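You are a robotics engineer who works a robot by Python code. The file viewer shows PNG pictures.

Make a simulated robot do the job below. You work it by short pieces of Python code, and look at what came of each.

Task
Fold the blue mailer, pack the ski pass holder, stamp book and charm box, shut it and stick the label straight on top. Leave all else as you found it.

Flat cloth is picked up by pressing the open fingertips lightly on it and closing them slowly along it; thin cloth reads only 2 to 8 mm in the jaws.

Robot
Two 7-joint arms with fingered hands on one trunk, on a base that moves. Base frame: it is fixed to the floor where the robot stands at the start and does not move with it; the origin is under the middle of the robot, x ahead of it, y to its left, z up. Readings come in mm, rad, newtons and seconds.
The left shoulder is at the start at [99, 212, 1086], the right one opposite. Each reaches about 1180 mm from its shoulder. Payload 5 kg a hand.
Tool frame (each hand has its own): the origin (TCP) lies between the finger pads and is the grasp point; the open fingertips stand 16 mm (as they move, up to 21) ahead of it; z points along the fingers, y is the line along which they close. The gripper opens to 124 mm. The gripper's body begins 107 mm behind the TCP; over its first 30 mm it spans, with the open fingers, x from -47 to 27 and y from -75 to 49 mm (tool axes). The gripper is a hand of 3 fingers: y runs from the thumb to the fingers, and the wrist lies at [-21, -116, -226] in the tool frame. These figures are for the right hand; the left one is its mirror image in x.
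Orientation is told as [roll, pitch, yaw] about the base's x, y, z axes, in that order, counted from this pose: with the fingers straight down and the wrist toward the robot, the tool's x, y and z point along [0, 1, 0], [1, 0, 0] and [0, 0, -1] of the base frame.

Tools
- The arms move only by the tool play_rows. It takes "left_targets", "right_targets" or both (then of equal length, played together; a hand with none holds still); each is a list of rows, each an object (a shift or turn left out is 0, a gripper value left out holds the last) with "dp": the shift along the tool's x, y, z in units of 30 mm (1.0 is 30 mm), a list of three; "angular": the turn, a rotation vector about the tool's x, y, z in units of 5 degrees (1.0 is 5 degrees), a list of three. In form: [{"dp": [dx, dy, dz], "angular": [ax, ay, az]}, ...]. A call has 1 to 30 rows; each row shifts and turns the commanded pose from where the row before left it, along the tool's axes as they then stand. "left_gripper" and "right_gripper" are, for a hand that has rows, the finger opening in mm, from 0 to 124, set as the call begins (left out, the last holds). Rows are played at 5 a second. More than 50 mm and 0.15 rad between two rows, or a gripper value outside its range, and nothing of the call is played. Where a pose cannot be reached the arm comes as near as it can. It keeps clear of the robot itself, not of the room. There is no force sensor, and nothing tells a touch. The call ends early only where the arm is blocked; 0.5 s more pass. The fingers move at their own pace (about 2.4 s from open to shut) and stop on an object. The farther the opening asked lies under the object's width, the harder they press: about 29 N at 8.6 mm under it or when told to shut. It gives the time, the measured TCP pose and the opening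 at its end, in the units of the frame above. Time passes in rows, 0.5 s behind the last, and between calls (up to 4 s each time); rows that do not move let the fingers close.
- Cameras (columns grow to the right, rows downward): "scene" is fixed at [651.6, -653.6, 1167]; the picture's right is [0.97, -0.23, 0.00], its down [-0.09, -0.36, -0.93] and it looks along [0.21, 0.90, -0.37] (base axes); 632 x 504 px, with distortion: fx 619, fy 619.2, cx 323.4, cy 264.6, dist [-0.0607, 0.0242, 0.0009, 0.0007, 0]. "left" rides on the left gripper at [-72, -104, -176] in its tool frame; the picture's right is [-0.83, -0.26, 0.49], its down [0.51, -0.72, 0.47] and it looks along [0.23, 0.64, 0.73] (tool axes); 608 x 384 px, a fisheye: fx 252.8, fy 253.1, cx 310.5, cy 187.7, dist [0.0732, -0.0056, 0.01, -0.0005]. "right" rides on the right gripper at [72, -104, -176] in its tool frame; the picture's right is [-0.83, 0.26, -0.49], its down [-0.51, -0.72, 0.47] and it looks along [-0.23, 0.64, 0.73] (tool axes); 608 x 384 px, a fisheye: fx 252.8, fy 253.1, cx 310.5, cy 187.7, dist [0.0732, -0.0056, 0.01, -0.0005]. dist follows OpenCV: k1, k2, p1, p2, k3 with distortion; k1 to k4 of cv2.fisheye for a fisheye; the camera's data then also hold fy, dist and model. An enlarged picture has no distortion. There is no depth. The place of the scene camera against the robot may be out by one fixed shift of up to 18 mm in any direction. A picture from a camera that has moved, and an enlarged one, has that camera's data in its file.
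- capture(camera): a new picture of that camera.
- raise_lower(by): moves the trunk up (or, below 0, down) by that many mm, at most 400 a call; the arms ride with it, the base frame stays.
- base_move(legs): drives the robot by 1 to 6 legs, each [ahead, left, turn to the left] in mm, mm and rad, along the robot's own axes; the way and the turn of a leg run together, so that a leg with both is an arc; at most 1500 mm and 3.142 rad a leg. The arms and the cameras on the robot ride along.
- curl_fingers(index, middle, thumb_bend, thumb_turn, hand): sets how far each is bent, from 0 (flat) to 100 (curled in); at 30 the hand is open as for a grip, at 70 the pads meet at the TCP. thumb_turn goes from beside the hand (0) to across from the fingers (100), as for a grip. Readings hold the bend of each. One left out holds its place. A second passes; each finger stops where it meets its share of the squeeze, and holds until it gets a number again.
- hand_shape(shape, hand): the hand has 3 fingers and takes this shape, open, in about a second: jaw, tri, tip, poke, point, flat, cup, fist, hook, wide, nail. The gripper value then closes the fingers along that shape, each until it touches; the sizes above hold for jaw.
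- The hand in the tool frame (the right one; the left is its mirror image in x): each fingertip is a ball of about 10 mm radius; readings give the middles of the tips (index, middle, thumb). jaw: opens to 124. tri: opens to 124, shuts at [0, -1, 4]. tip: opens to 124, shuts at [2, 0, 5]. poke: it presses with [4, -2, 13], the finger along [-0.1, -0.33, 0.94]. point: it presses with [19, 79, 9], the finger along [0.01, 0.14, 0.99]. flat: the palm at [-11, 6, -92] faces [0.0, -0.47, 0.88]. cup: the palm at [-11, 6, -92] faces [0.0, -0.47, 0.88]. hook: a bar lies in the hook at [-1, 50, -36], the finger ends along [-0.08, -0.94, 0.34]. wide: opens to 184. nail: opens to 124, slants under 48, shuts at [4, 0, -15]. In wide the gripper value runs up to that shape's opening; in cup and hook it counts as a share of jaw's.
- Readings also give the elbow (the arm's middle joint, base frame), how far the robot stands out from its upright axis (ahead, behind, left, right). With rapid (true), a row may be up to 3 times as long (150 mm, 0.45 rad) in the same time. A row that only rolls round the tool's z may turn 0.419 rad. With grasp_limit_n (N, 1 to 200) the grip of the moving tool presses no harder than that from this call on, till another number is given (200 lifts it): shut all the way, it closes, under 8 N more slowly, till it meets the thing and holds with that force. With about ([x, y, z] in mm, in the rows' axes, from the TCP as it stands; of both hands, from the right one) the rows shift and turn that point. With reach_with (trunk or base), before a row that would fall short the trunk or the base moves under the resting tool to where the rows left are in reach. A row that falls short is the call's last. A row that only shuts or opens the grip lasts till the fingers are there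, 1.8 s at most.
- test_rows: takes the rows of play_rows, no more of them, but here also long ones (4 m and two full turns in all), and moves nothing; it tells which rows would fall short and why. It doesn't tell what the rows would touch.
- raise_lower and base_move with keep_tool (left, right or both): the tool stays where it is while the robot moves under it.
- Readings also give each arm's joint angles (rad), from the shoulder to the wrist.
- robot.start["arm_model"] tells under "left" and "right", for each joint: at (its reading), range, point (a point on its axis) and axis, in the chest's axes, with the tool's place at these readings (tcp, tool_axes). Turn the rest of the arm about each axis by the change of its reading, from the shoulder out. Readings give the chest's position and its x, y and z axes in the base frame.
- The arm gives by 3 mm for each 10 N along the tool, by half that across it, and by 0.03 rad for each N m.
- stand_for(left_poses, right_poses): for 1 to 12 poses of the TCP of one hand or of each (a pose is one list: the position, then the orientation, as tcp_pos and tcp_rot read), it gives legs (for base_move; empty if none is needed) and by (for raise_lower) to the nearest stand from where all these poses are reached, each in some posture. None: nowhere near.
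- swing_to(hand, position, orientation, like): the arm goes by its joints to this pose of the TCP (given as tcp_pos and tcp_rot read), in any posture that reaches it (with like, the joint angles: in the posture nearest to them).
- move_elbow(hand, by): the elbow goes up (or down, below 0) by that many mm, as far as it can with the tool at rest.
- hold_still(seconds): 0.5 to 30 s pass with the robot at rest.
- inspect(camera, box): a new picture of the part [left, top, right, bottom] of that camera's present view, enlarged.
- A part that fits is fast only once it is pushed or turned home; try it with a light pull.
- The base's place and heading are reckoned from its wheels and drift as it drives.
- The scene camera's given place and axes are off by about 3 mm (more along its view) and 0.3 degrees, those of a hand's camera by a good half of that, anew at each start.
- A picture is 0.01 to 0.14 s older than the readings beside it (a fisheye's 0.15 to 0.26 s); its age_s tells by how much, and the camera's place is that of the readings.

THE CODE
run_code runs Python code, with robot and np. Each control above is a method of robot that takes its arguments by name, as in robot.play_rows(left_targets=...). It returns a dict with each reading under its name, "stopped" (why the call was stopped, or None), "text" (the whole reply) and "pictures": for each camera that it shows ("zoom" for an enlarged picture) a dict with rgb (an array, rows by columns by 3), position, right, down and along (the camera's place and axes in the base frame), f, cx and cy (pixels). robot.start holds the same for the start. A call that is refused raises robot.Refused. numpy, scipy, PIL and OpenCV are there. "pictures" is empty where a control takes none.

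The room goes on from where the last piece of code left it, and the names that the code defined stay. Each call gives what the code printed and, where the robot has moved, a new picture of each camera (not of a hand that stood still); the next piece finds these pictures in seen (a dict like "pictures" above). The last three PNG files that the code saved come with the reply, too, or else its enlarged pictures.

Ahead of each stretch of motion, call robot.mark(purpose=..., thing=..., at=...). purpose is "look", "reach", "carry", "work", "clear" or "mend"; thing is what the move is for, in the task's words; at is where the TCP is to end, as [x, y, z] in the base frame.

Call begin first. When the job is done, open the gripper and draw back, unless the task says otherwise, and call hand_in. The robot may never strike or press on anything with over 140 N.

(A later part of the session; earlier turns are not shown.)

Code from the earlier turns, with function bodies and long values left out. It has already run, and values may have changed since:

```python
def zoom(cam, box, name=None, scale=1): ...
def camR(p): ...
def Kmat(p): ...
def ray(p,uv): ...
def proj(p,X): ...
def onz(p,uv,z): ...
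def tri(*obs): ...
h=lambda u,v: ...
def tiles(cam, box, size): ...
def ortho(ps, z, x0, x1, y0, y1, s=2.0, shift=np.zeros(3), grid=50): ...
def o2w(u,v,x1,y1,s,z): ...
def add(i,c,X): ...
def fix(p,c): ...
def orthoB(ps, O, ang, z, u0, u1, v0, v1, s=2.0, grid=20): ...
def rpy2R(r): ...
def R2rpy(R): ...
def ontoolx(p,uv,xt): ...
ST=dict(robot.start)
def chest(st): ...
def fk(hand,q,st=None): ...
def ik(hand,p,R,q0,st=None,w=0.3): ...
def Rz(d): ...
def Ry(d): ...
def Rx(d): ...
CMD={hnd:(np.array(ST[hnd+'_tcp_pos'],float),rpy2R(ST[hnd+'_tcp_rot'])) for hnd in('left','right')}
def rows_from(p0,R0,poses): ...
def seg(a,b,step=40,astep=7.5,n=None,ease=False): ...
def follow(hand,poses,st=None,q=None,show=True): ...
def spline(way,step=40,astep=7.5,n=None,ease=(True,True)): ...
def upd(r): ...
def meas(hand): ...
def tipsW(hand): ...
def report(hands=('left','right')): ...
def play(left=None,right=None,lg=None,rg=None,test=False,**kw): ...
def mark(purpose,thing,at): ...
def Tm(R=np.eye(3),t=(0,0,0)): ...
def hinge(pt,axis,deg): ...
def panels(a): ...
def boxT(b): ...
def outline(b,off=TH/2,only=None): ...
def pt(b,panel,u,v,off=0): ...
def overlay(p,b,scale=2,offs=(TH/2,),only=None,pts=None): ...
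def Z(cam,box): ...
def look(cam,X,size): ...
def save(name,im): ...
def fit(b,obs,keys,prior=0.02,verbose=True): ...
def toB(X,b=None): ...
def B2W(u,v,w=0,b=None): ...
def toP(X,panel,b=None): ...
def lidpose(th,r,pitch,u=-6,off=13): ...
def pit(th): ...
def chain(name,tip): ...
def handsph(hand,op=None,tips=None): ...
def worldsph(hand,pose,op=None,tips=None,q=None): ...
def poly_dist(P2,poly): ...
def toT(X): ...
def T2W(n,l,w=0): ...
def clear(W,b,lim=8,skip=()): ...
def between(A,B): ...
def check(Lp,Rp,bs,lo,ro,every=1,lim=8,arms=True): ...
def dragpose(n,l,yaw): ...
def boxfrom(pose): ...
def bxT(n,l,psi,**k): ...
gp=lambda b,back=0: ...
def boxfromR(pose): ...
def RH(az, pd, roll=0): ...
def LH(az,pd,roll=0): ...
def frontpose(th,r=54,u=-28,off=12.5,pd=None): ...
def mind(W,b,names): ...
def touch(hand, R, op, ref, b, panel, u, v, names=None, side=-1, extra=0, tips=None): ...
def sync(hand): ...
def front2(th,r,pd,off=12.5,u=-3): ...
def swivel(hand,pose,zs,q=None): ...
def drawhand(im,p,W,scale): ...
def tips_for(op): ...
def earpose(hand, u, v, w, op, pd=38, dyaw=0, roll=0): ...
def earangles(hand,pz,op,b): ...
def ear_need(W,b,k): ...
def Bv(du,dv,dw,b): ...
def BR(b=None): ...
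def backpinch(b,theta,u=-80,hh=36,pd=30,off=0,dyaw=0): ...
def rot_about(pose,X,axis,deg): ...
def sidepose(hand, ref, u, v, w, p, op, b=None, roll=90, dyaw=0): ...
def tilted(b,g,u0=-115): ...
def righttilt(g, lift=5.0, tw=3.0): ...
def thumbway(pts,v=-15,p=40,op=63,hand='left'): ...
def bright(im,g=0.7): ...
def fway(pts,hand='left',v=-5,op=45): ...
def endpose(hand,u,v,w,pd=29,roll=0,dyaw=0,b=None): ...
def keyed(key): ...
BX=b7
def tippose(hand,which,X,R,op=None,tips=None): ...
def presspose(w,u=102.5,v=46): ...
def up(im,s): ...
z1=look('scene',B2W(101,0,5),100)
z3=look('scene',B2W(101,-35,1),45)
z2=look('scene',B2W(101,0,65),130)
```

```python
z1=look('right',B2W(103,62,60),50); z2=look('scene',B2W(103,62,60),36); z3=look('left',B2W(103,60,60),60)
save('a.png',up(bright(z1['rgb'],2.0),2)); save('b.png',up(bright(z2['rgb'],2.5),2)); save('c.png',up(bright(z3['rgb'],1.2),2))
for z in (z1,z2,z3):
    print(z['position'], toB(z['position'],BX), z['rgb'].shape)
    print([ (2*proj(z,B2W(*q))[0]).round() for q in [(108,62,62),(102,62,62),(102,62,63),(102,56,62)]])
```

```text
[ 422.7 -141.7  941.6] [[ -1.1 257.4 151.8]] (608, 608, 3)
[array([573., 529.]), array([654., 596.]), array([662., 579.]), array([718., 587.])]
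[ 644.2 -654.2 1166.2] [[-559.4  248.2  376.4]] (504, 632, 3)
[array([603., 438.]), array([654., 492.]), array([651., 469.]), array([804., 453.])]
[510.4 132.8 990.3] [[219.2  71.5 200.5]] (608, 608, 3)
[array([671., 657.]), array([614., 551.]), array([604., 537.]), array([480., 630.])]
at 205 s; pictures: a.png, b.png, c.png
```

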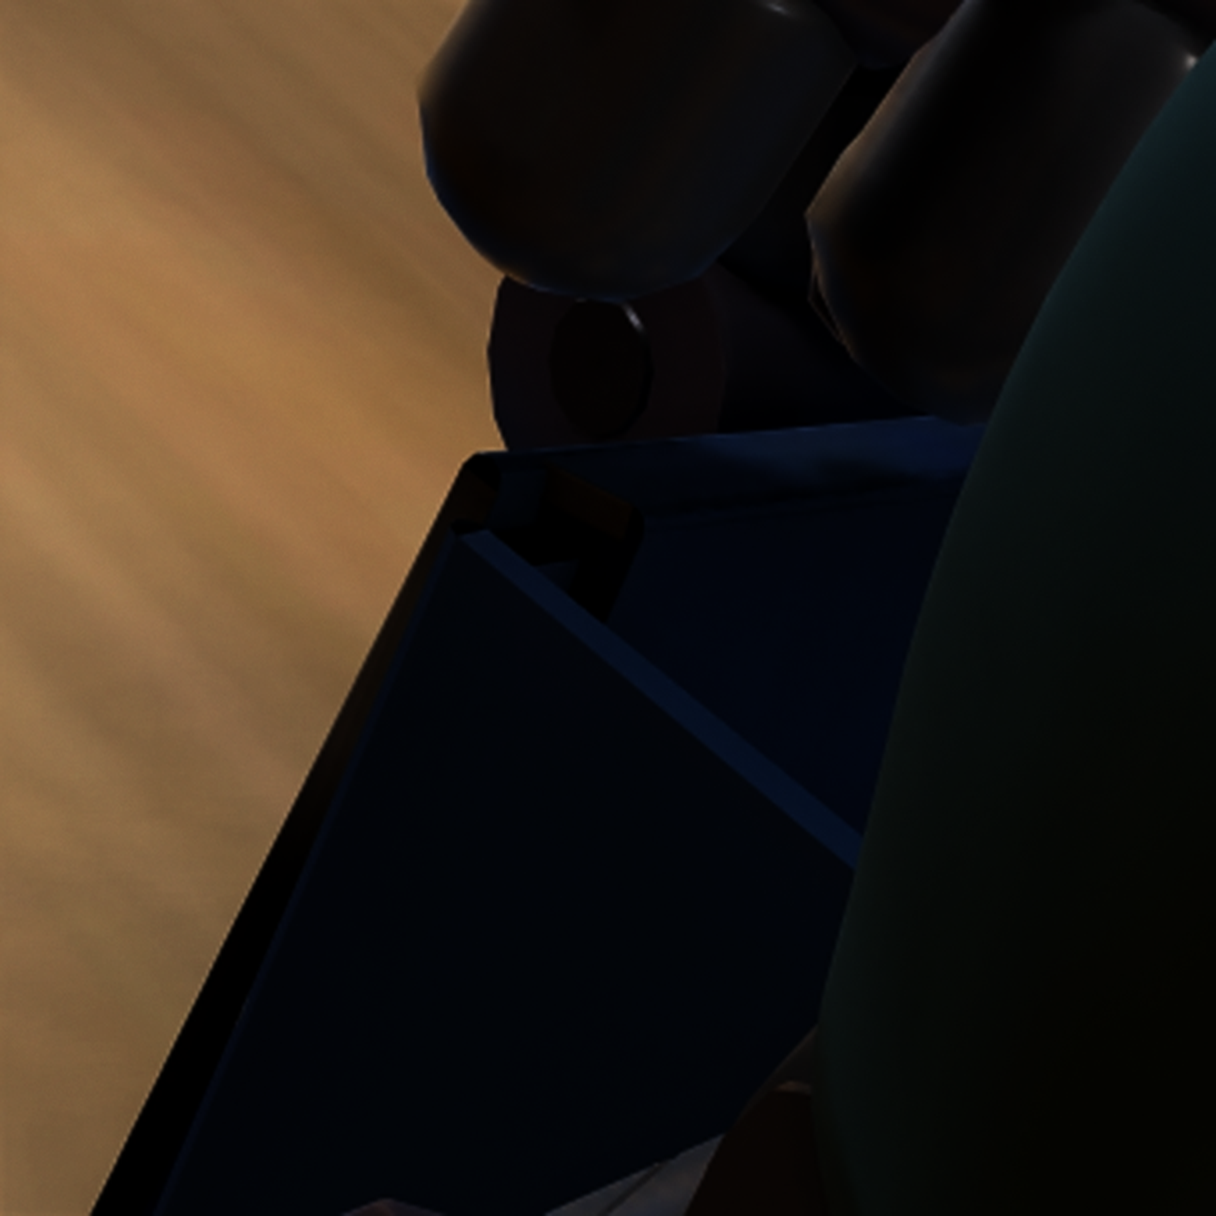

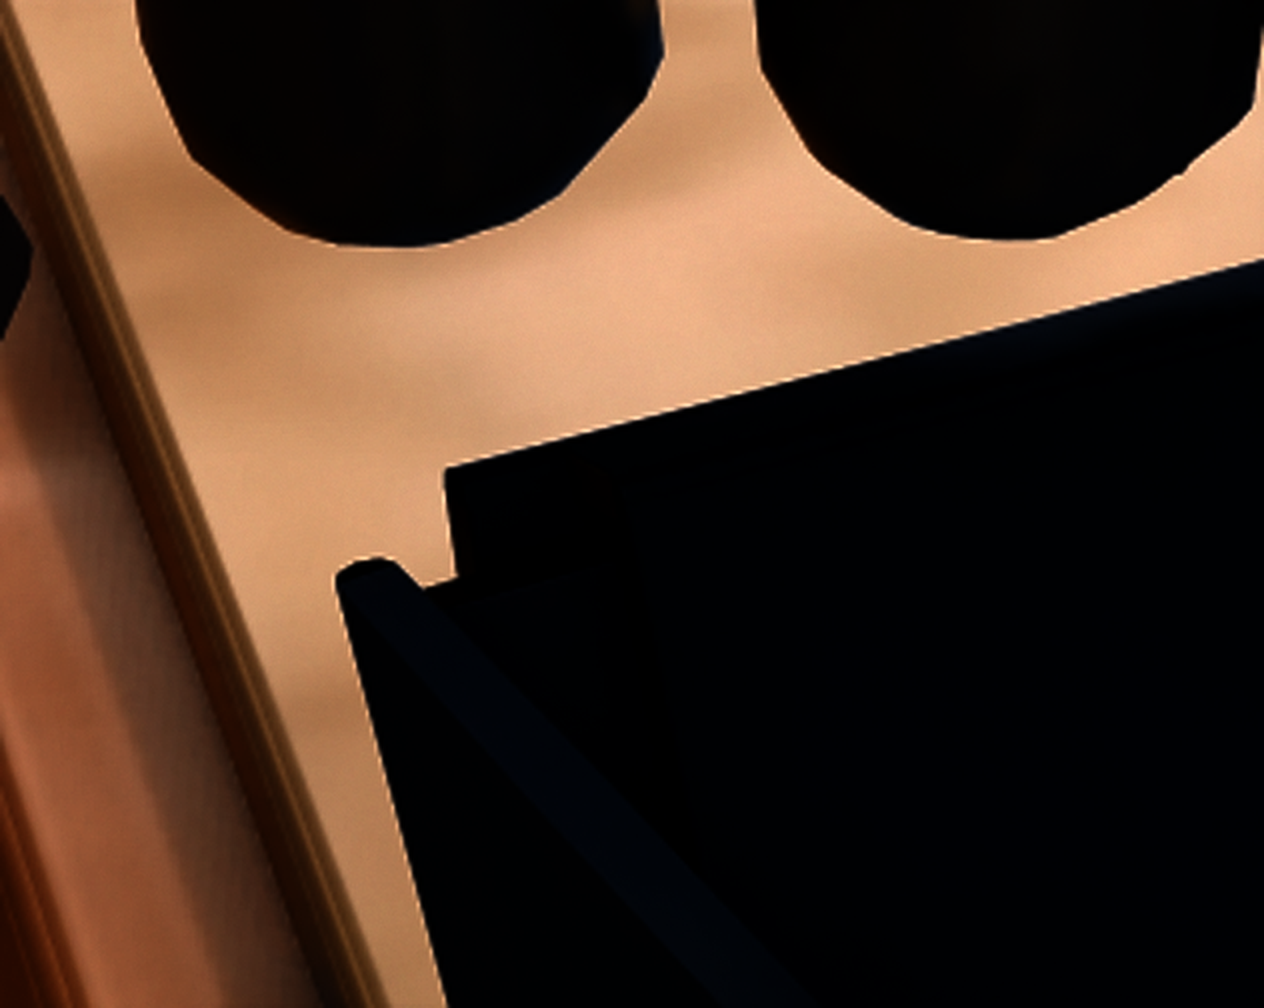

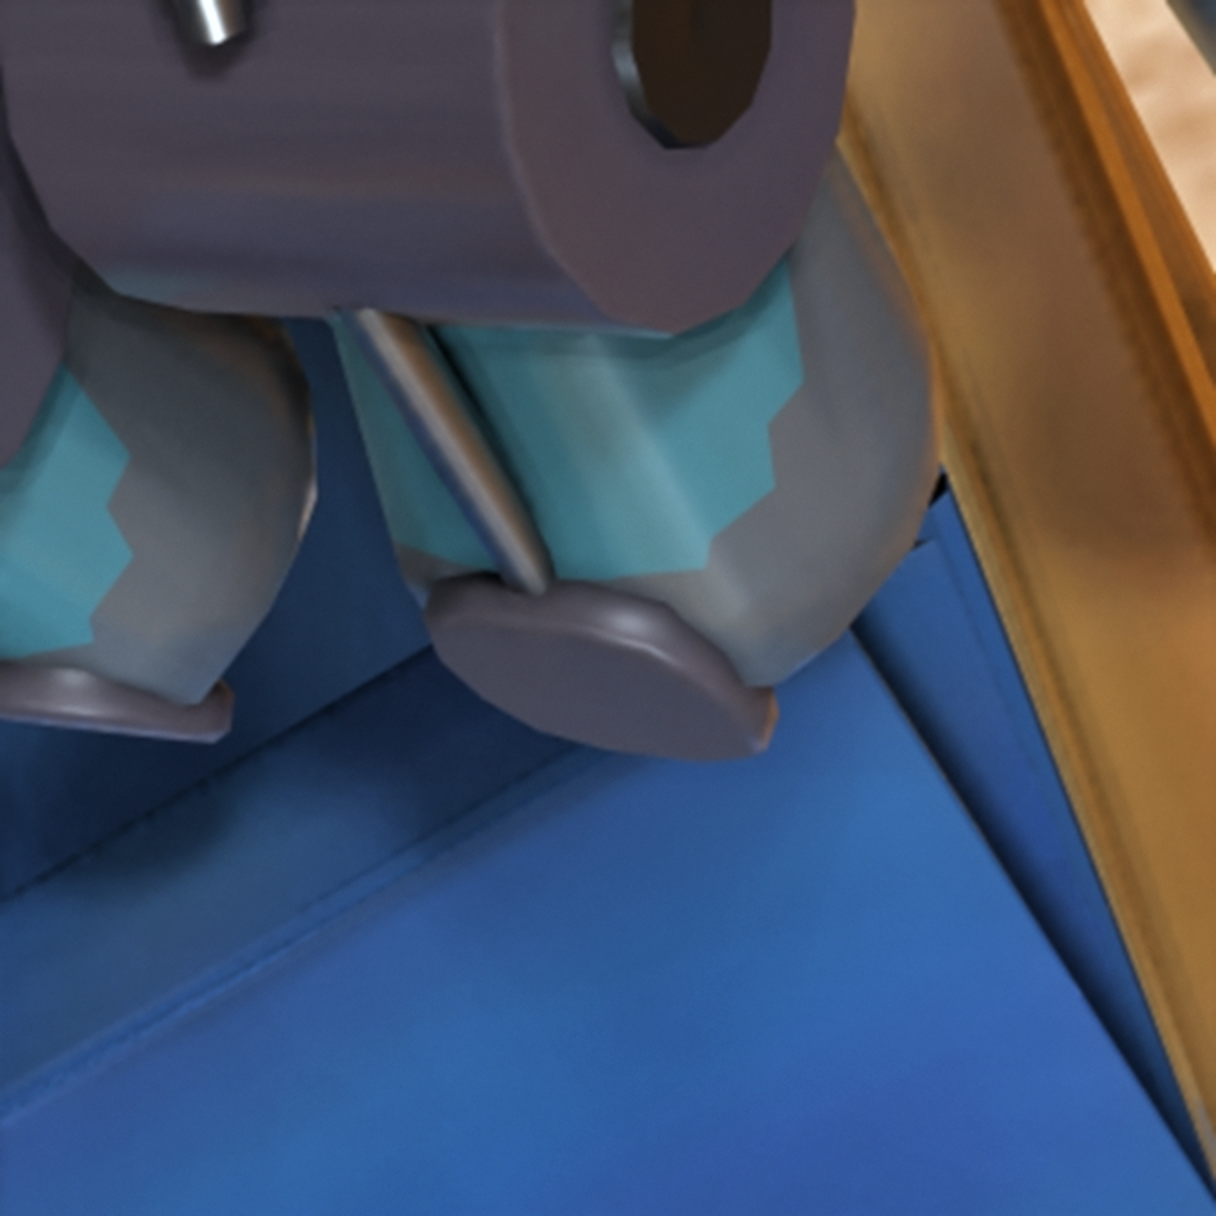

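```python
mark('work','blue mailer: press the left inner wall home',presspose(63,100,44)[0])
r=play(left=[CMD['left']]*9,right=[presspose(w,u,v) for w,u,v in[(80,101,46),(79,101,45.5),(77,101,45),(74,101,44.5),(71,100.7,44),(68,100.4,44),(65,100.2,44),(63,100,44),(63,100,44)]],lg=0,grasp_limit_n=7)
report()
print(toB(tipsW('right')[1],BX), [toB(x,BX) for x in tipsW('left')])
z1=look('scene',B2W(101,0,5),100); z3=look('scene',B2W(101,-35,1),45); z2=look('right',B2W(103,62,60),50)
save('a.png',up(bright(z1['rgb'],2.2),2)); save('b.png',up(bright(z3['rgb'],3),2)); save('c.png',up(bright(z2['rgb'],2.5),2))
```

```text
left tcp [621.   55.3 820.1] err [ 0.3  0.  -0.6] roterr [-0.2 -0.2  0.2] open 4.9 wide bend [70.0, 69.0, 68.0, 100.0] 
   tips [[-9.4, 10.1, 4.5], [15.3, 10.9, 4.9], [-0.4, -15.0, 4.4]] elbow [351.3, 548.8, 1004.2] q [1.388, 0.853, -1.11, 2.042, -1.916, 0.983, 3.004]
right tcp [552.    9.2 846.2] err [0.3 0.1 8.7] roterr [ 0.8 -0.9 -0.1] open 57.1 fingers bend [55.0, 50.0, 53.0, 100.0] 
   tips [[7.3, 31.6, 4.2], [-15.6, 41.7, 3.9], [-1.7, -39.0, 3.9]] elbow [290.7, -602.0, 1025.9] q [1.346, 1.019, -1.363, 2.164, 1.593, -0.134, -0.456]
t 208.0 stopped None chest [59.7, -1.6, 1219.6]
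[[101.3  42.6  77. ]] [array([[95. ,  8.2, 26.4]]), array([[ 94.3, -16.5,  26.1]]), array([[120.1,  -0.6,  25.1]])]
at 208 s; pictures: scene, right, left, a.png, b.png, c.png
```

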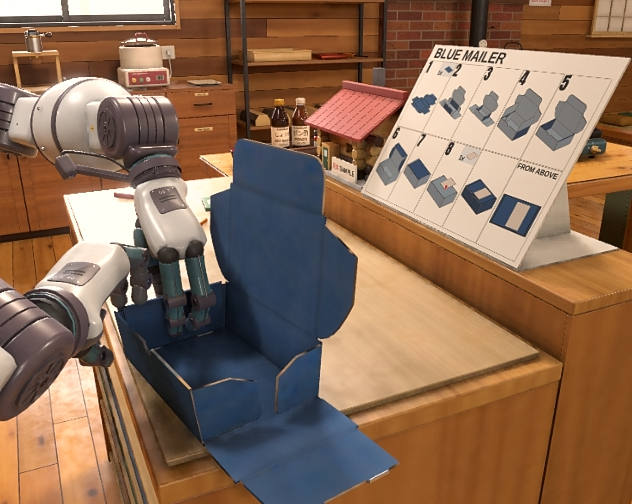

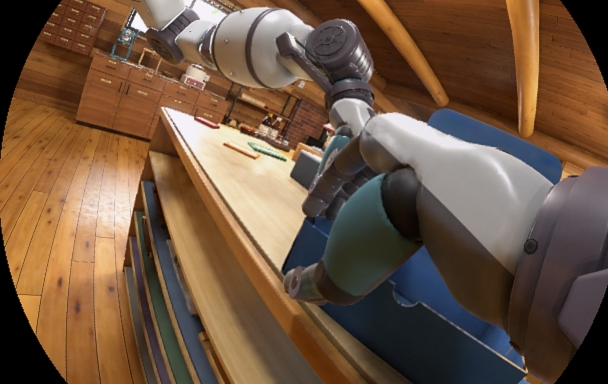

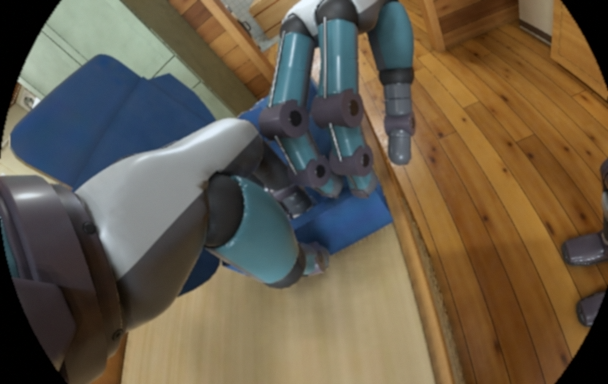

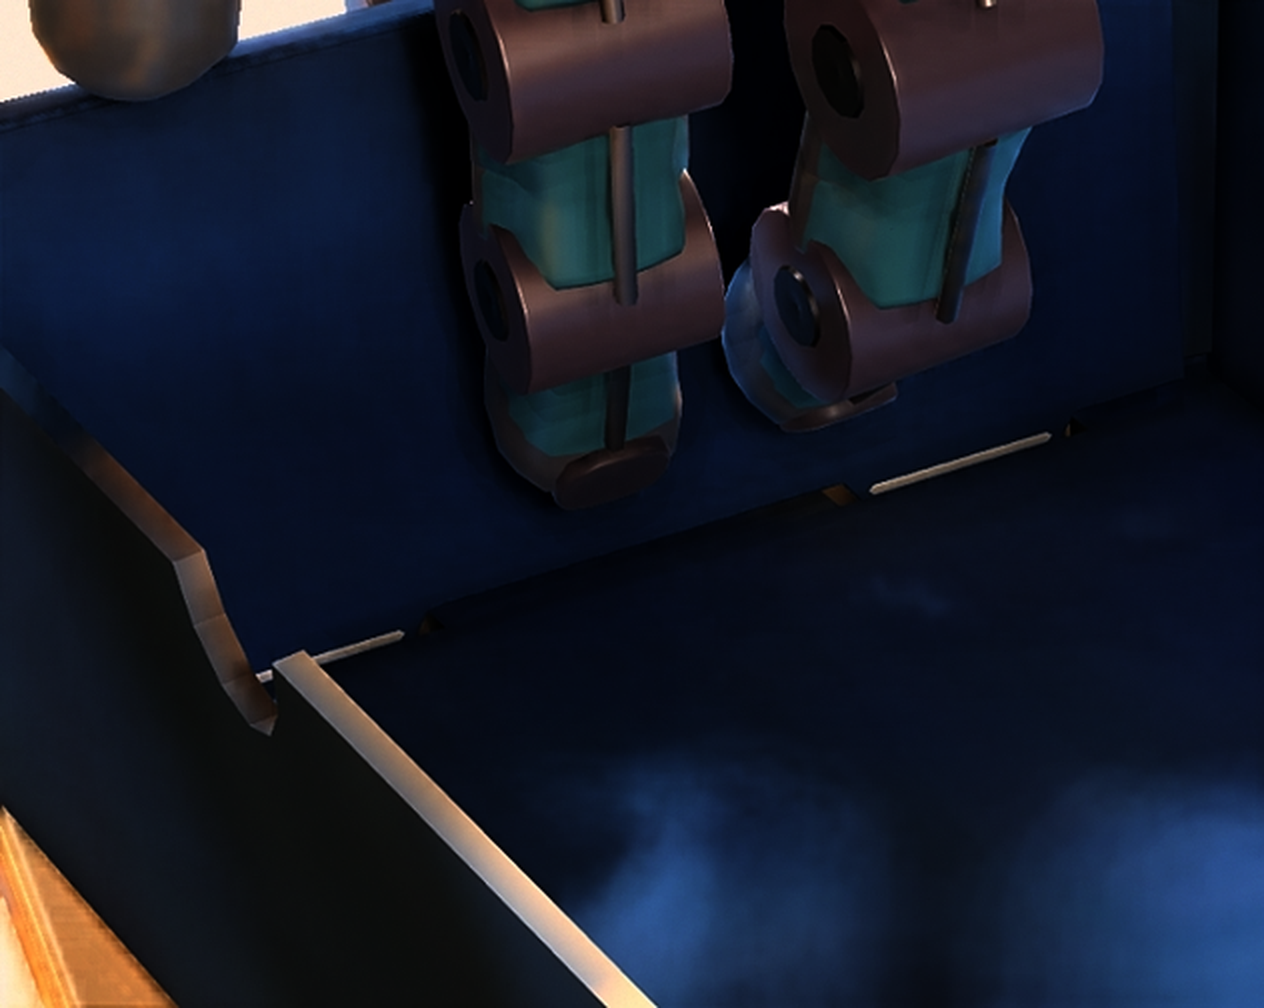

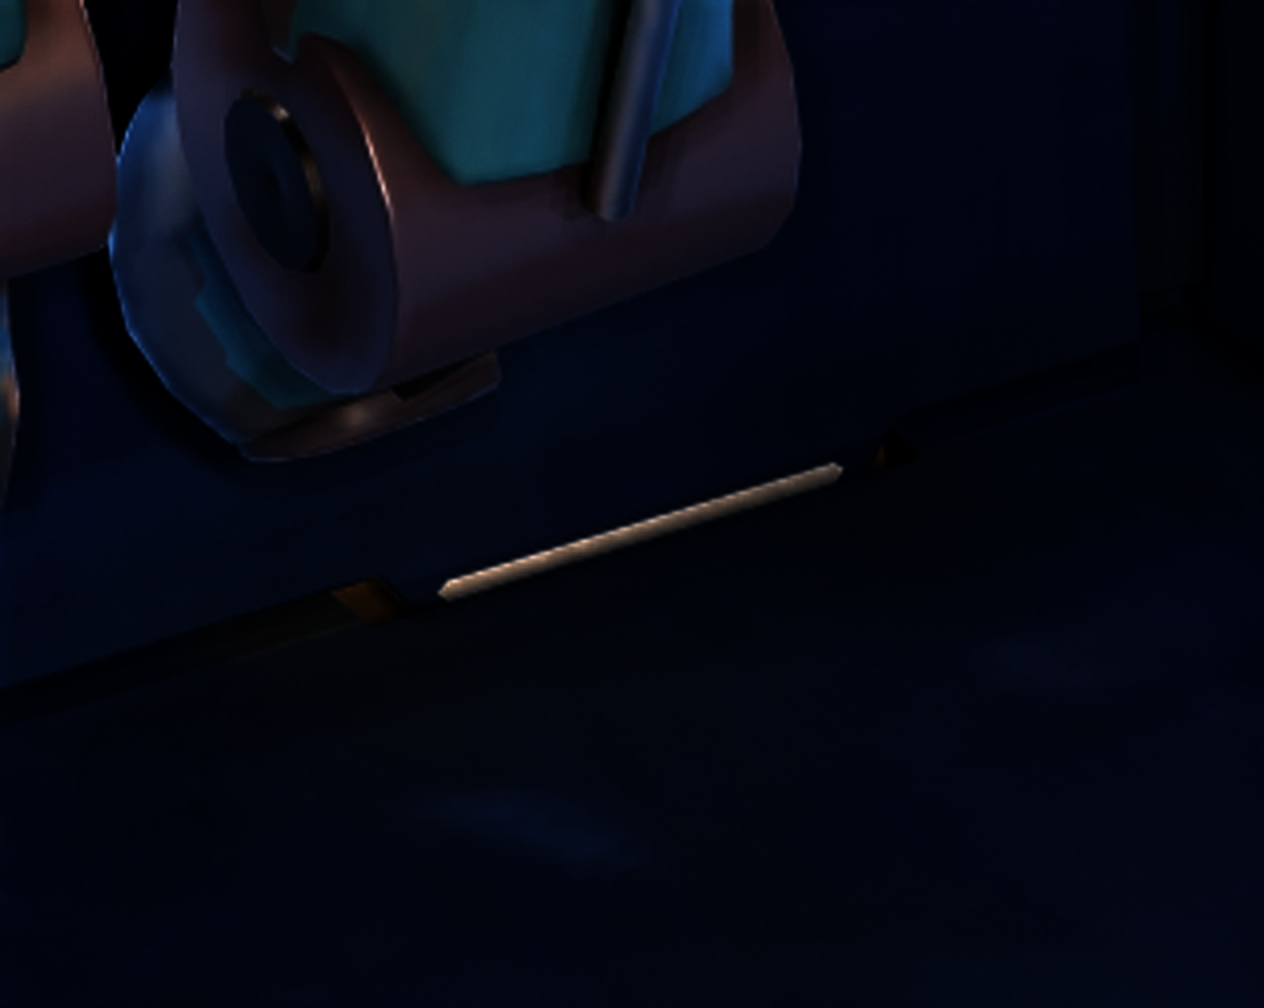

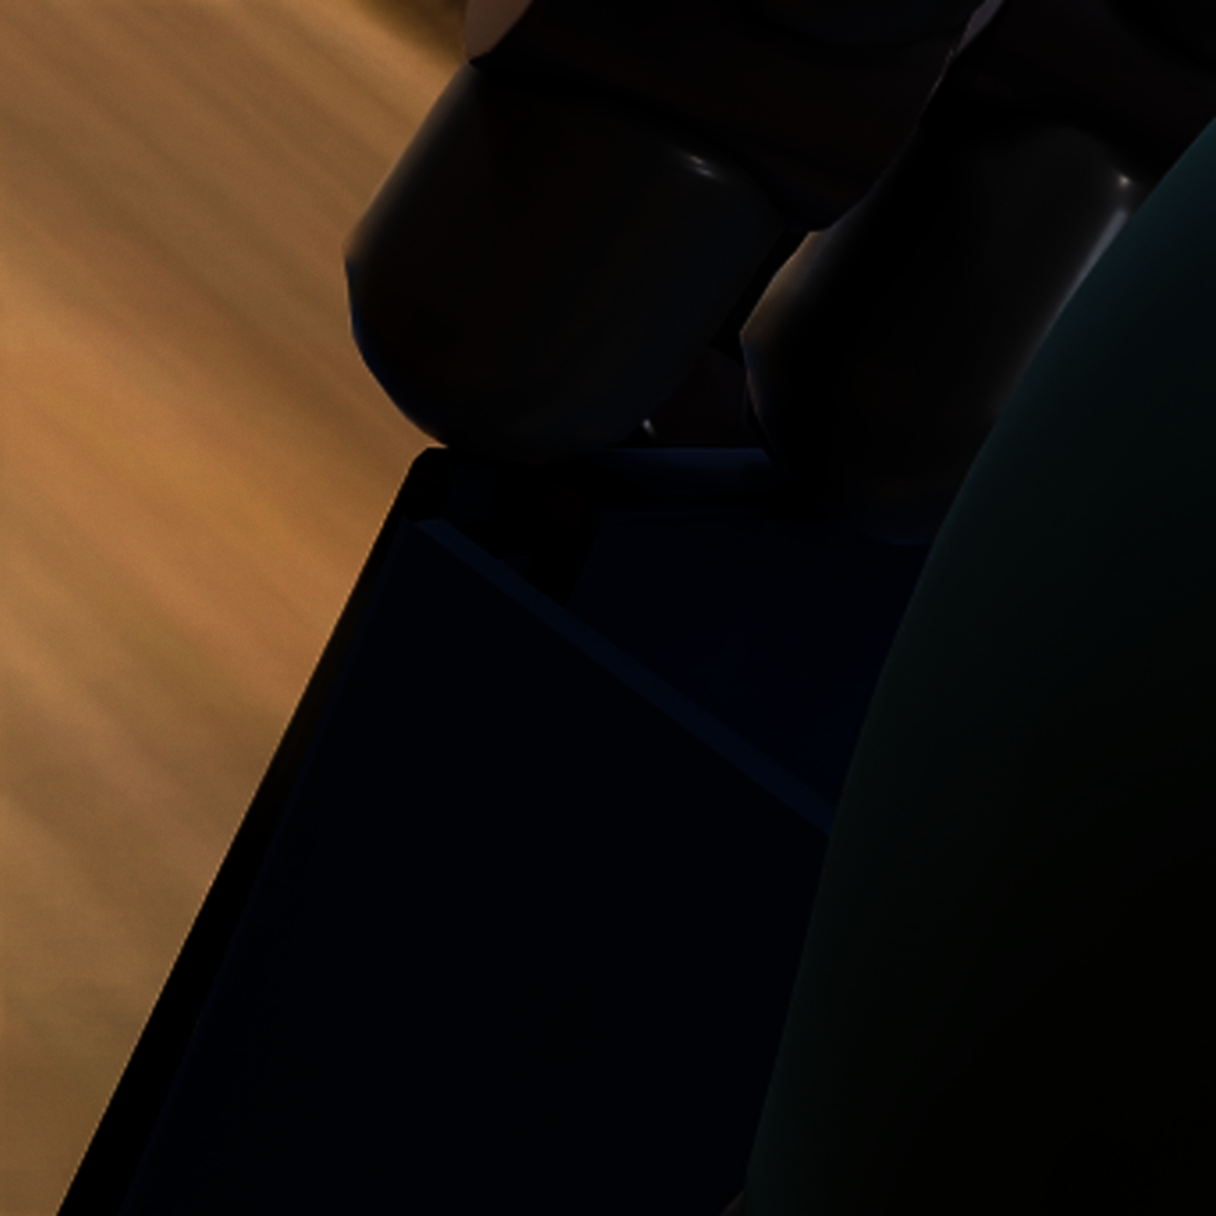

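```python
mark('work','blue mailer: press the left inner wall home',CMD['right'][0])
r=play(left=[CMD['left']]*3,lg=14,grasp_limit_n=200)
report()
print(toB(tipsW('right')[1],BX), [toB(x,BX) for x in tipsW('left')])
z1=look('scene',B2W(101,0,5),100); z3=look('scene',B2W(101,-35,1),45); z2=look('right',B2W(103,62,60),50)
save('a.png',up(bright(z1['rgb'],2.2),2)); save('b.png',up(bright(z3['rgb'],3),2)); save('c.png',up(bright(z2['rgb'],2.5),2))
```

```text
left tcp [620.4  55.6 819.6] err [-0.3  0.3 -1.1] roterr [-0.2 -0.3 -0.1] open 13.4 wide bend [66.0, 65.0, 66.0, 100.0] 
   tips [[-9.2, 16.6, 5.1], [16.3, 16.8, 4.7], [0.1, -17.8, 4.7]] elbow [351.3, 548.8, 1004.2] q [1.388, 0.852, -1.11, 2.044, -1.916, 0.984, 3.005]
right tcp [551.2   9.5 842.8] err [-0.5  0.4  5.3] roterr [ 0.7 -0.7 -0.1] open 57.9 fingers bend [55.0, 50.0, 53.0, 100.0] 
   tips [[7.8, 33.9, 4.7], [-13.1, 41.9, 4.1], [-1.7, -39.0, 3.9]] elbow [289.4, -599.1, 1025.3] q [1.347, 1.018, -1.363, 2.162, 1.592, -0.136, -0.452]
t 209.8 stopped None chest [59.8, -1.7, 1219.6]
[[103.9  44.7  73.8]] [array([[89. ,  8.5, 25.6]]), array([[ 88.9, -17. ,  26.1]]), array([[123.4,  -0.7,  24.1]])]
at 210 s; pictures: scene, left, a.png, b.png, c.png
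```

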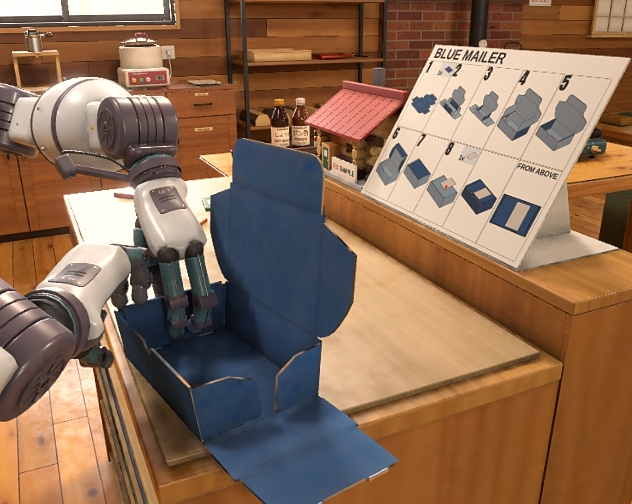

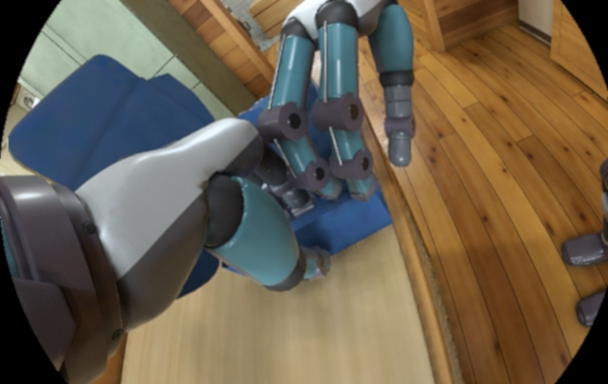

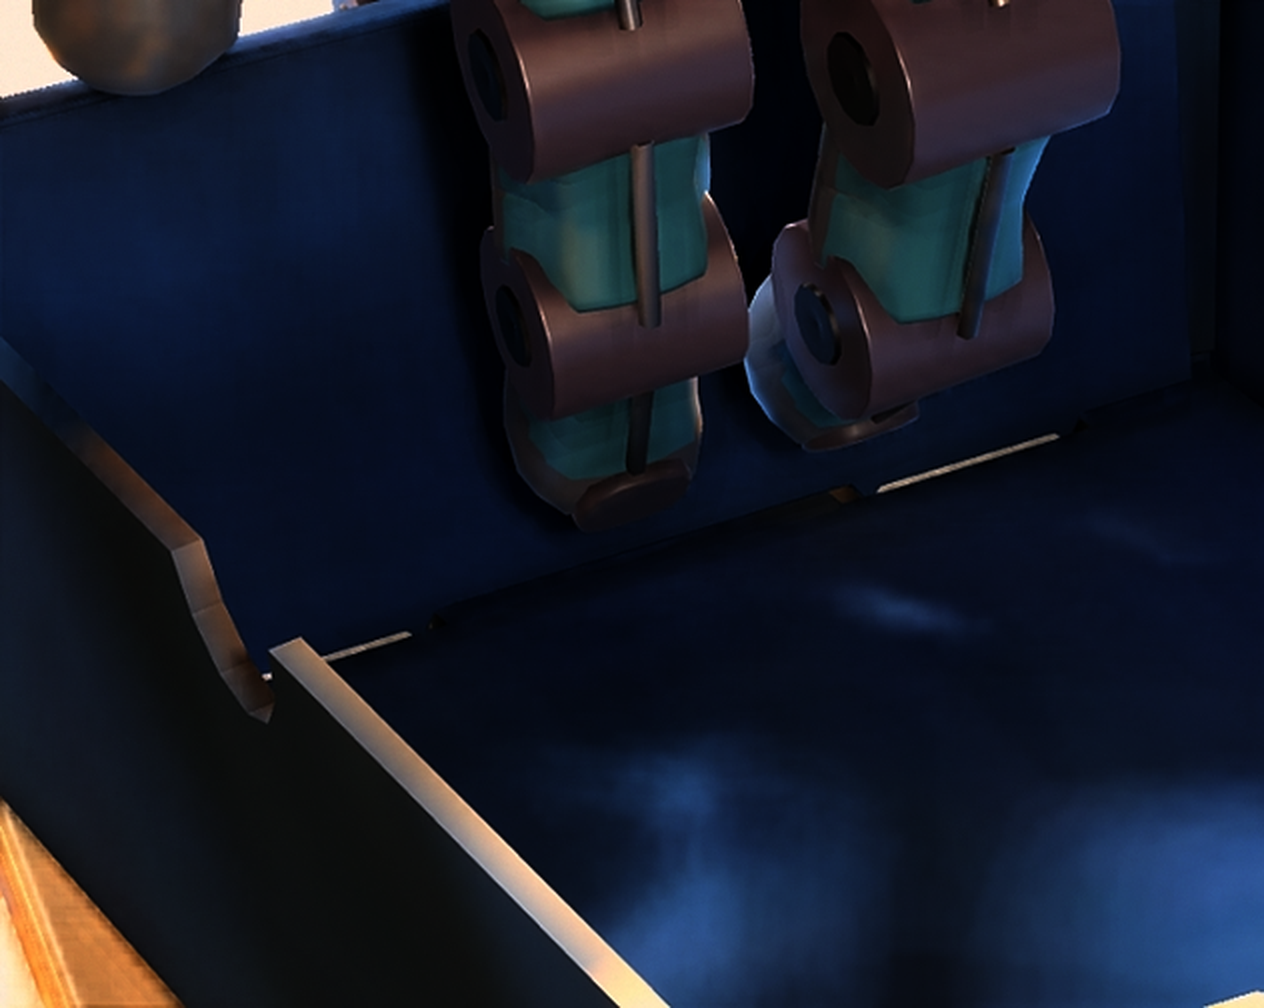

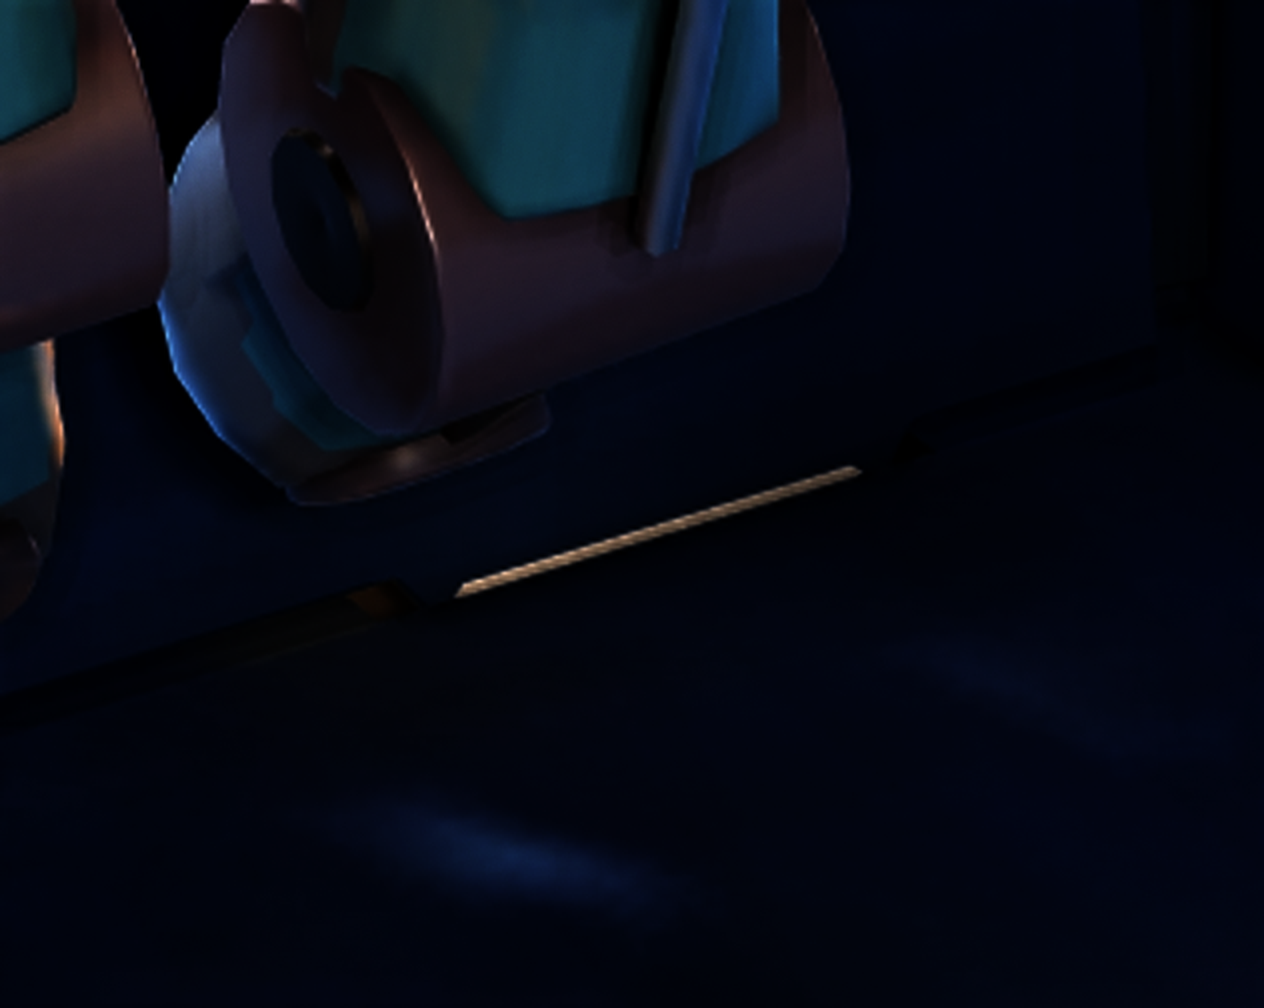

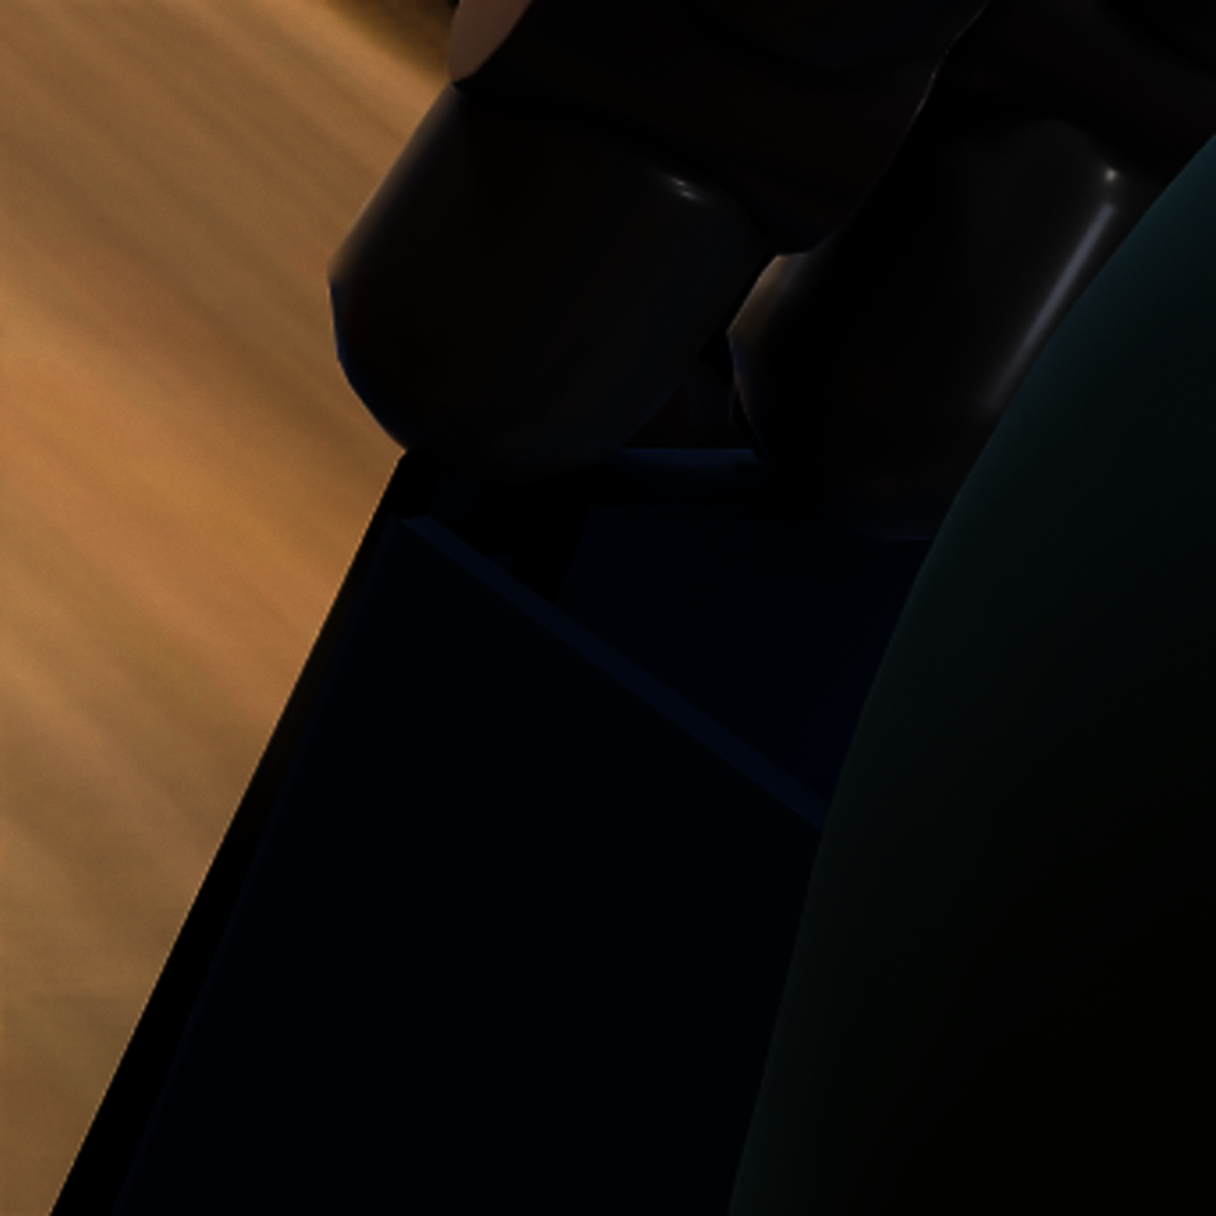

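```python
PTS=[(228,-14,30),(226,28,33),(213,56,35),(197,73,35),(168,88,37),(135,102,39),(105,105,41),(84,101,44),(72,94,47),(65,86,56),(60,73.5,68),(57.5,57,77)]
def strokeR(b,dy=None,v=-5):
    dy=dy or [0]*len(PTS)
    W=[sidepose('right','fingers',u,v,w,p,45,b=b,dyaw=d) for (u,w,p),d in zip(PTS,dy)]
    W+=[sidepose('right','tcp',93,v,40,83,0,b=b),sidepose('right','tcp',104,v,31,87,0,b=b)]
    return W
def iks(hand,W,q0=None,st=None):
    q=np.array(ST[hand+'_joint angles']) if q0 is None else np.array(q0)
    for p,R in W:
        q,e=ik(hand,p,R,q,st); print(np.round(p),np.round(q,2),'err %.0f'%e,'elbow',fk(hand,q,st)[2][3].round())
    return q
iks('right',strokeR(BX))
b2=dict(BX,yaw=90,x=690,y=-20)
print(); iks('right',strokeR(b2))
print(toT(np.array([B2W(u,v,0,b2) for u,v in[(108,66),(-108,66),(-108,-66),(-242,0)]])))
```

```text
[ 756. -272.  752.] [ 1.5  0.5 -1.4  0.3  2.9 -2.  -2.1] err 26 elbow [ 458. -404.  989.]
[ 756. -271.  795.] [ 1.6  0.5 -1.4  0.4  2.9 -2.  -2. ] err 11 elbow [ 462. -420. 1010.]
[ 751. -260.  824.] [ 1.6  0.6 -1.4  0.5  2.9 -2.  -2. ] err 0 elbow [ 458. -437. 1023.]
[ 745. -245.  841.] [ 1.6  0.6 -1.4  0.7  2.9 -1.9 -1.9] err 0 elbow [ 445. -462. 1028.]
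[ 734. -219.  856.] [ 1.6  0.7 -1.3  0.9  2.9 -1.8 -1.9] err 0 elbow [ 430. -488. 1036.]
[ 722. -189.  871.] [ 1.6  0.7 -1.3  1.   2.8 -1.6 -1.8] err 0 elbow [ 421. -504. 1043.]
[ 711. -162.  875.] [ 1.6  0.7 -1.3  1.1  2.8 -1.6 -1.8] err 0 elbow [ 416. -511. 1046.]
[ 703. -144.  872.] [ 1.6  0.8 -1.3  1.2  2.8 -1.5 -1.8] err 0 elbow [ 414. -515. 1048.]
[ 699. -133.  867.] [ 1.6  0.8 -1.3  1.2  2.7 -1.4 -1.8] err 0 elbow [ 413. -517. 1050.]
[ 697. -129.  863.] [ 1.6  0.8 -1.3  1.3  2.5 -1.4 -1.7] err 0 elbow [ 412. -523. 1061.]
[ 696. -127.  857.] [ 1.7  0.8 -1.3  1.4  2.3 -1.3 -1.5] err 0 elbow [ 414. -526. 1074.]
[ 696. -125.  846.] [ 1.7  0.8 -1.3  1.5  2.2 -1.3 -1.4] err 0 elbow [ 418. -524. 1078.]
[ 699. -128.  836.] [ 1.7  0.8 -1.3  1.5  2.  -1.3 -1.4] err 0 elbow [ 422. -520. 1079.]
[ 703. -138.  827.] [ 1.7  0.8 -1.4  1.5  2.  -1.3 -1.3] err 0 elbow [ 423. -519. 1080.]

[ 691. -268.  752.] [ 1.2  0.8 -1.   1.   2.9 -1.5 -2. ] err 0 elbow [ 310. -541.  949.]
[ 691. -268.  795.] [ 1.2  0.9 -1.   1.2  2.8 -1.4 -1.9] err 0 elbow [ 299. -566.  972.]
[ 691. -255.  824.] [ 1.2  0.9 -0.9  1.3  2.8 -1.3 -1.8] err 0 elbow [ 294. -577.  985.]
[ 691. -239.  841.] [ 1.2  0.9 -0.9  1.3  2.8 -1.3 -1.8] err 0 elbow [ 294. -580.  989.]
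[ 691. -211.  856.] [ 1.2  0.9 -0.9  1.4  2.8 -1.2 -1.8] err 0 elbow [ 296. -581.  992.]
[ 691. -179.  871.] [ 1.2  0.9 -0.9  1.5  2.7 -1.1 -1.7] err 0 elbow [ 302. -578.  994.]
[ 691. -150.  875.] [ 1.3  0.9 -0.9  1.5  2.6 -1.1 -1.6] err 0 elbow [ 310. -572.  991.]
[ 691. -130.  872.] [ 1.3  0.9 -0.9  1.6  2.6 -1.  -1.6] err 0 elbow [ 317. -566.  990.]
[ 691. -119.  867.] [ 1.3  0.9 -1.   1.6  2.5 -1.  -1.5] err 0 elbow [ 322. -562.  989.]
[ 691. -114.  863.] [ 1.3  0.9 -1.   1.6  2.3 -1.  -1.3] err 0 elbow [ 331. -561.  997.]
[ 691. -112.  857.] [ 1.4  0.8 -1.   1.7  2.  -1.1 -1.1] err 0 elbow [ 347. -553. 1004.]
[ 691. -110.  846.] [ 1.4  0.8 -1.   1.7  1.8 -1.1 -1. ] err 0 elbow [ 361. -541. 1004.]
[ 693. -114.  836.] [ 1.4  0.8 -1.   1.7  1.7 -1.2 -0.9] err 0 elbow [ 371. -532. 1003.]
[ 693. -124.  827.] [ 1.4  0.8 -1.   1.7  1.6 -1.2 -0.9] err 0 elbow [ 373. -530. 1004.]
[[  76.4   -8.7  791.2]
 [  27.1 -219.   791.2]
 [ 155.6 -249.1  791.2]
 [  60.8 -364.5  791.2]]
at 210 s; pictures: none, as the robot has not moved
```

```python
print(chain('index',tips_for(45)[0,1:]).round(), chain('thumb',tips_for(45)[2,1:]).round())
for p in (-10,0,10,20,30):
  for dy in (0,20,35):
    for u in (225,232):
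        pose=sidepose('right','fingers',u,-5,-16,p,45,dyaw=dy)
        q,e=ik('right',*pose,[1.5,0.7,-1.3,1.0,2.6,-1.6,-1.9])
        d=mind(worldsph('right',pose,45),dict(BX,oR=0),['iR','oR'])
        print(p,dy,u,'d %.1f'%d[0],d[1],d[2].round(),'q',q.round(2),'e %.0f'%e)
```

```text
[[ 38. -96.]
 [ 51. -43.]
 [ 45. -12.]
 [ 32.   5.]] [[ -35. -120.]
 [ -49.  -64.]
 [ -43.  -22.]
 [ -33.    3.]]
-10 0 225 d -9.5 iR:middle [-241.  -17.   -1.] q [ 1.2  0.4 -0.5  0.4  2.9 -2.  -1.7] e 74
-10 0 232 d -5.3 iR:middle [-243.  -17.   -5.] q [ 1.2  0.4 -0.5  0.4  2.9 -2.  -1.6] e 77
-10 20 225 d -6.5 iR:index [-238.   13.   -5.] q [ 1.2  0.3 -0.5  0.3  2.9 -2.  -1.9] e 33
-10 20 232 d -3.5 iR:index [-245.   13.   -5.] q [ 1.2  0.3 -0.5  0.3  2.9 -2.  -1.9] e 35
-10 35 225 d -7.0 iR:index [-242.   22.   -5.] q [ 1.2  0.3 -0.4  0.3  2.9 -2.  -2. ] e 4
-10 35 232 d -6.4 iR:index [-240.   16.   -5.] q [ 1.2  0.3 -0.4  0.3  2.9 -2.  -2. ] e 6
0 0 225 d -10.1 iR:middle [-239.  -17.    2.] q [ 1.3  0.4 -0.8  0.4  2.9 -2.  -1.8] e 66
0 0 232 d -7.7 iR:middle [-241.  -17.   -4.] q [ 1.3  0.4 -0.8  0.4  2.9 -2.  -1.8] e 69
0 20 225 d -9.7 iR:index [-237.   12.   -2.] q [ 1.3  0.4 -0.6  0.3  2.9 -2.  -1.9] e 21
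0 20 232 d -6.8 iR:index [-244.   12.   -2.] q [ 1.3  0.4 -0.6  0.3  2.9 -2.  -1.9] e 23
0 35 225 d -11.1 iR:index [-240.   21.    0.] q [ 1.1  0.4 -0.5  0.6  2.9 -1.8 -2. ] e 0
0 35 232 d -9.7 iR:index [-239.   15.   -2.] q [ 1.1  0.4 -0.5  0.5  2.9 -1.8 -2. ] e 0
10 0 225 d -11.2 iR:index [-239.    7.    1.] q [ 1.4  0.5 -1.   0.4  2.9 -2.  -1.9] e 55
10 0 232 d -9.6 iR:middle [-239.  -17.   -2.] q [ 1.4  0.5 -1.   0.4  2.9 -2.  -1.9] e 58
10 20 225 d -11.4 iR:index [-234.   12.    1.] q [ 1.3  0.4 -0.8  0.3  2.9 -2.  -2. ] e 7
10 20 232 d -9.5 iR:index [-241.   12.    1.] q [ 1.3  0.4 -0.8  0.3  2.9 -2.  -2. ] e 10
10 35 225 d -11.4 iR:index [-230.   13.    1.] q [ 1.1  0.6 -0.6  0.8  2.9 -1.6 -2. ] e 0
10 35 232 d -11.4 iR:index [-237.   13.    1.] q [ 1.1  0.6 -0.6  0.7  2.9 -1.6 -2. ] e 0
20 0 225 d -10.6 iR:middle [-230.  -17.   -1.] q [ 1.4  0.5 -1.2  0.4  2.9 -2.  -2. ] e 41
20 0 232 d -10.6 iR:middle [-237.  -17.   -1.] q [ 1.5  0.5 -1.2  0.4  2.9 -2.  -2. ] e 44
20 20 225 d -10.6 iR:middle [-234.  -15.   -1.] q [ 1.3  0.5 -0.9  0.5  2.9 -1.9 -2. ] e 0
20 20 232 d -9.8 iR:middle [-241.  -15.   -1.] q [ 1.4  0.5 -1.   0.4  2.9 -1.9 -2. ] e 0
20 35 225 d -10.6 iR:middle [-236.  -12.   -1.] q [ 1.1  0.7 -0.7  0.9  2.9 -1.5 -2. ] e 0
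20 35 232 d -9.1 iR:index [-234.   12.    3.] q [ 1.1  0.7 -0.7  0.9  2.9 -1.5 -2. ] e 0
30 0 225 d -11.2 iR:middle [-227.  -17.   -1.] q [ 1.5  0.5 -1.4  0.3  2.9 -2.  -2.1] e 25
30 0 232 d -11.2 iR:middle [-234.  -17.   -1.] q [ 1.5  0.5 -1.4  0.3  2.9 -2.  -2.1] e 28
30 20 225 d -11.2 iR:middle [-231.  -16.   -1.] q [ 1.4  0.7 -1.1  0.7  2.9 -1.7 -2. ] e 0
30 20 232 d -11.2 iR:middle [-238.  -16.   -1.] q [ 1.4  0.7 -1.1  0.7  2.9 -1.7 -2. ] e 0
30 35 225 d -11.2 iR:middle [-234.  -14.   -1.] q [ 1.1  0.8 -0.9  1.1  2.9 -1.3 -2. ] e 0
30 35 232 d -10.0 iR:index [-230.    8.   -2.] q [ 1.1  0.8 -0.9  1.   2.9 -1.3 -2. ] e 0
at 210 s; pictures: none, as the robot has not moved
```

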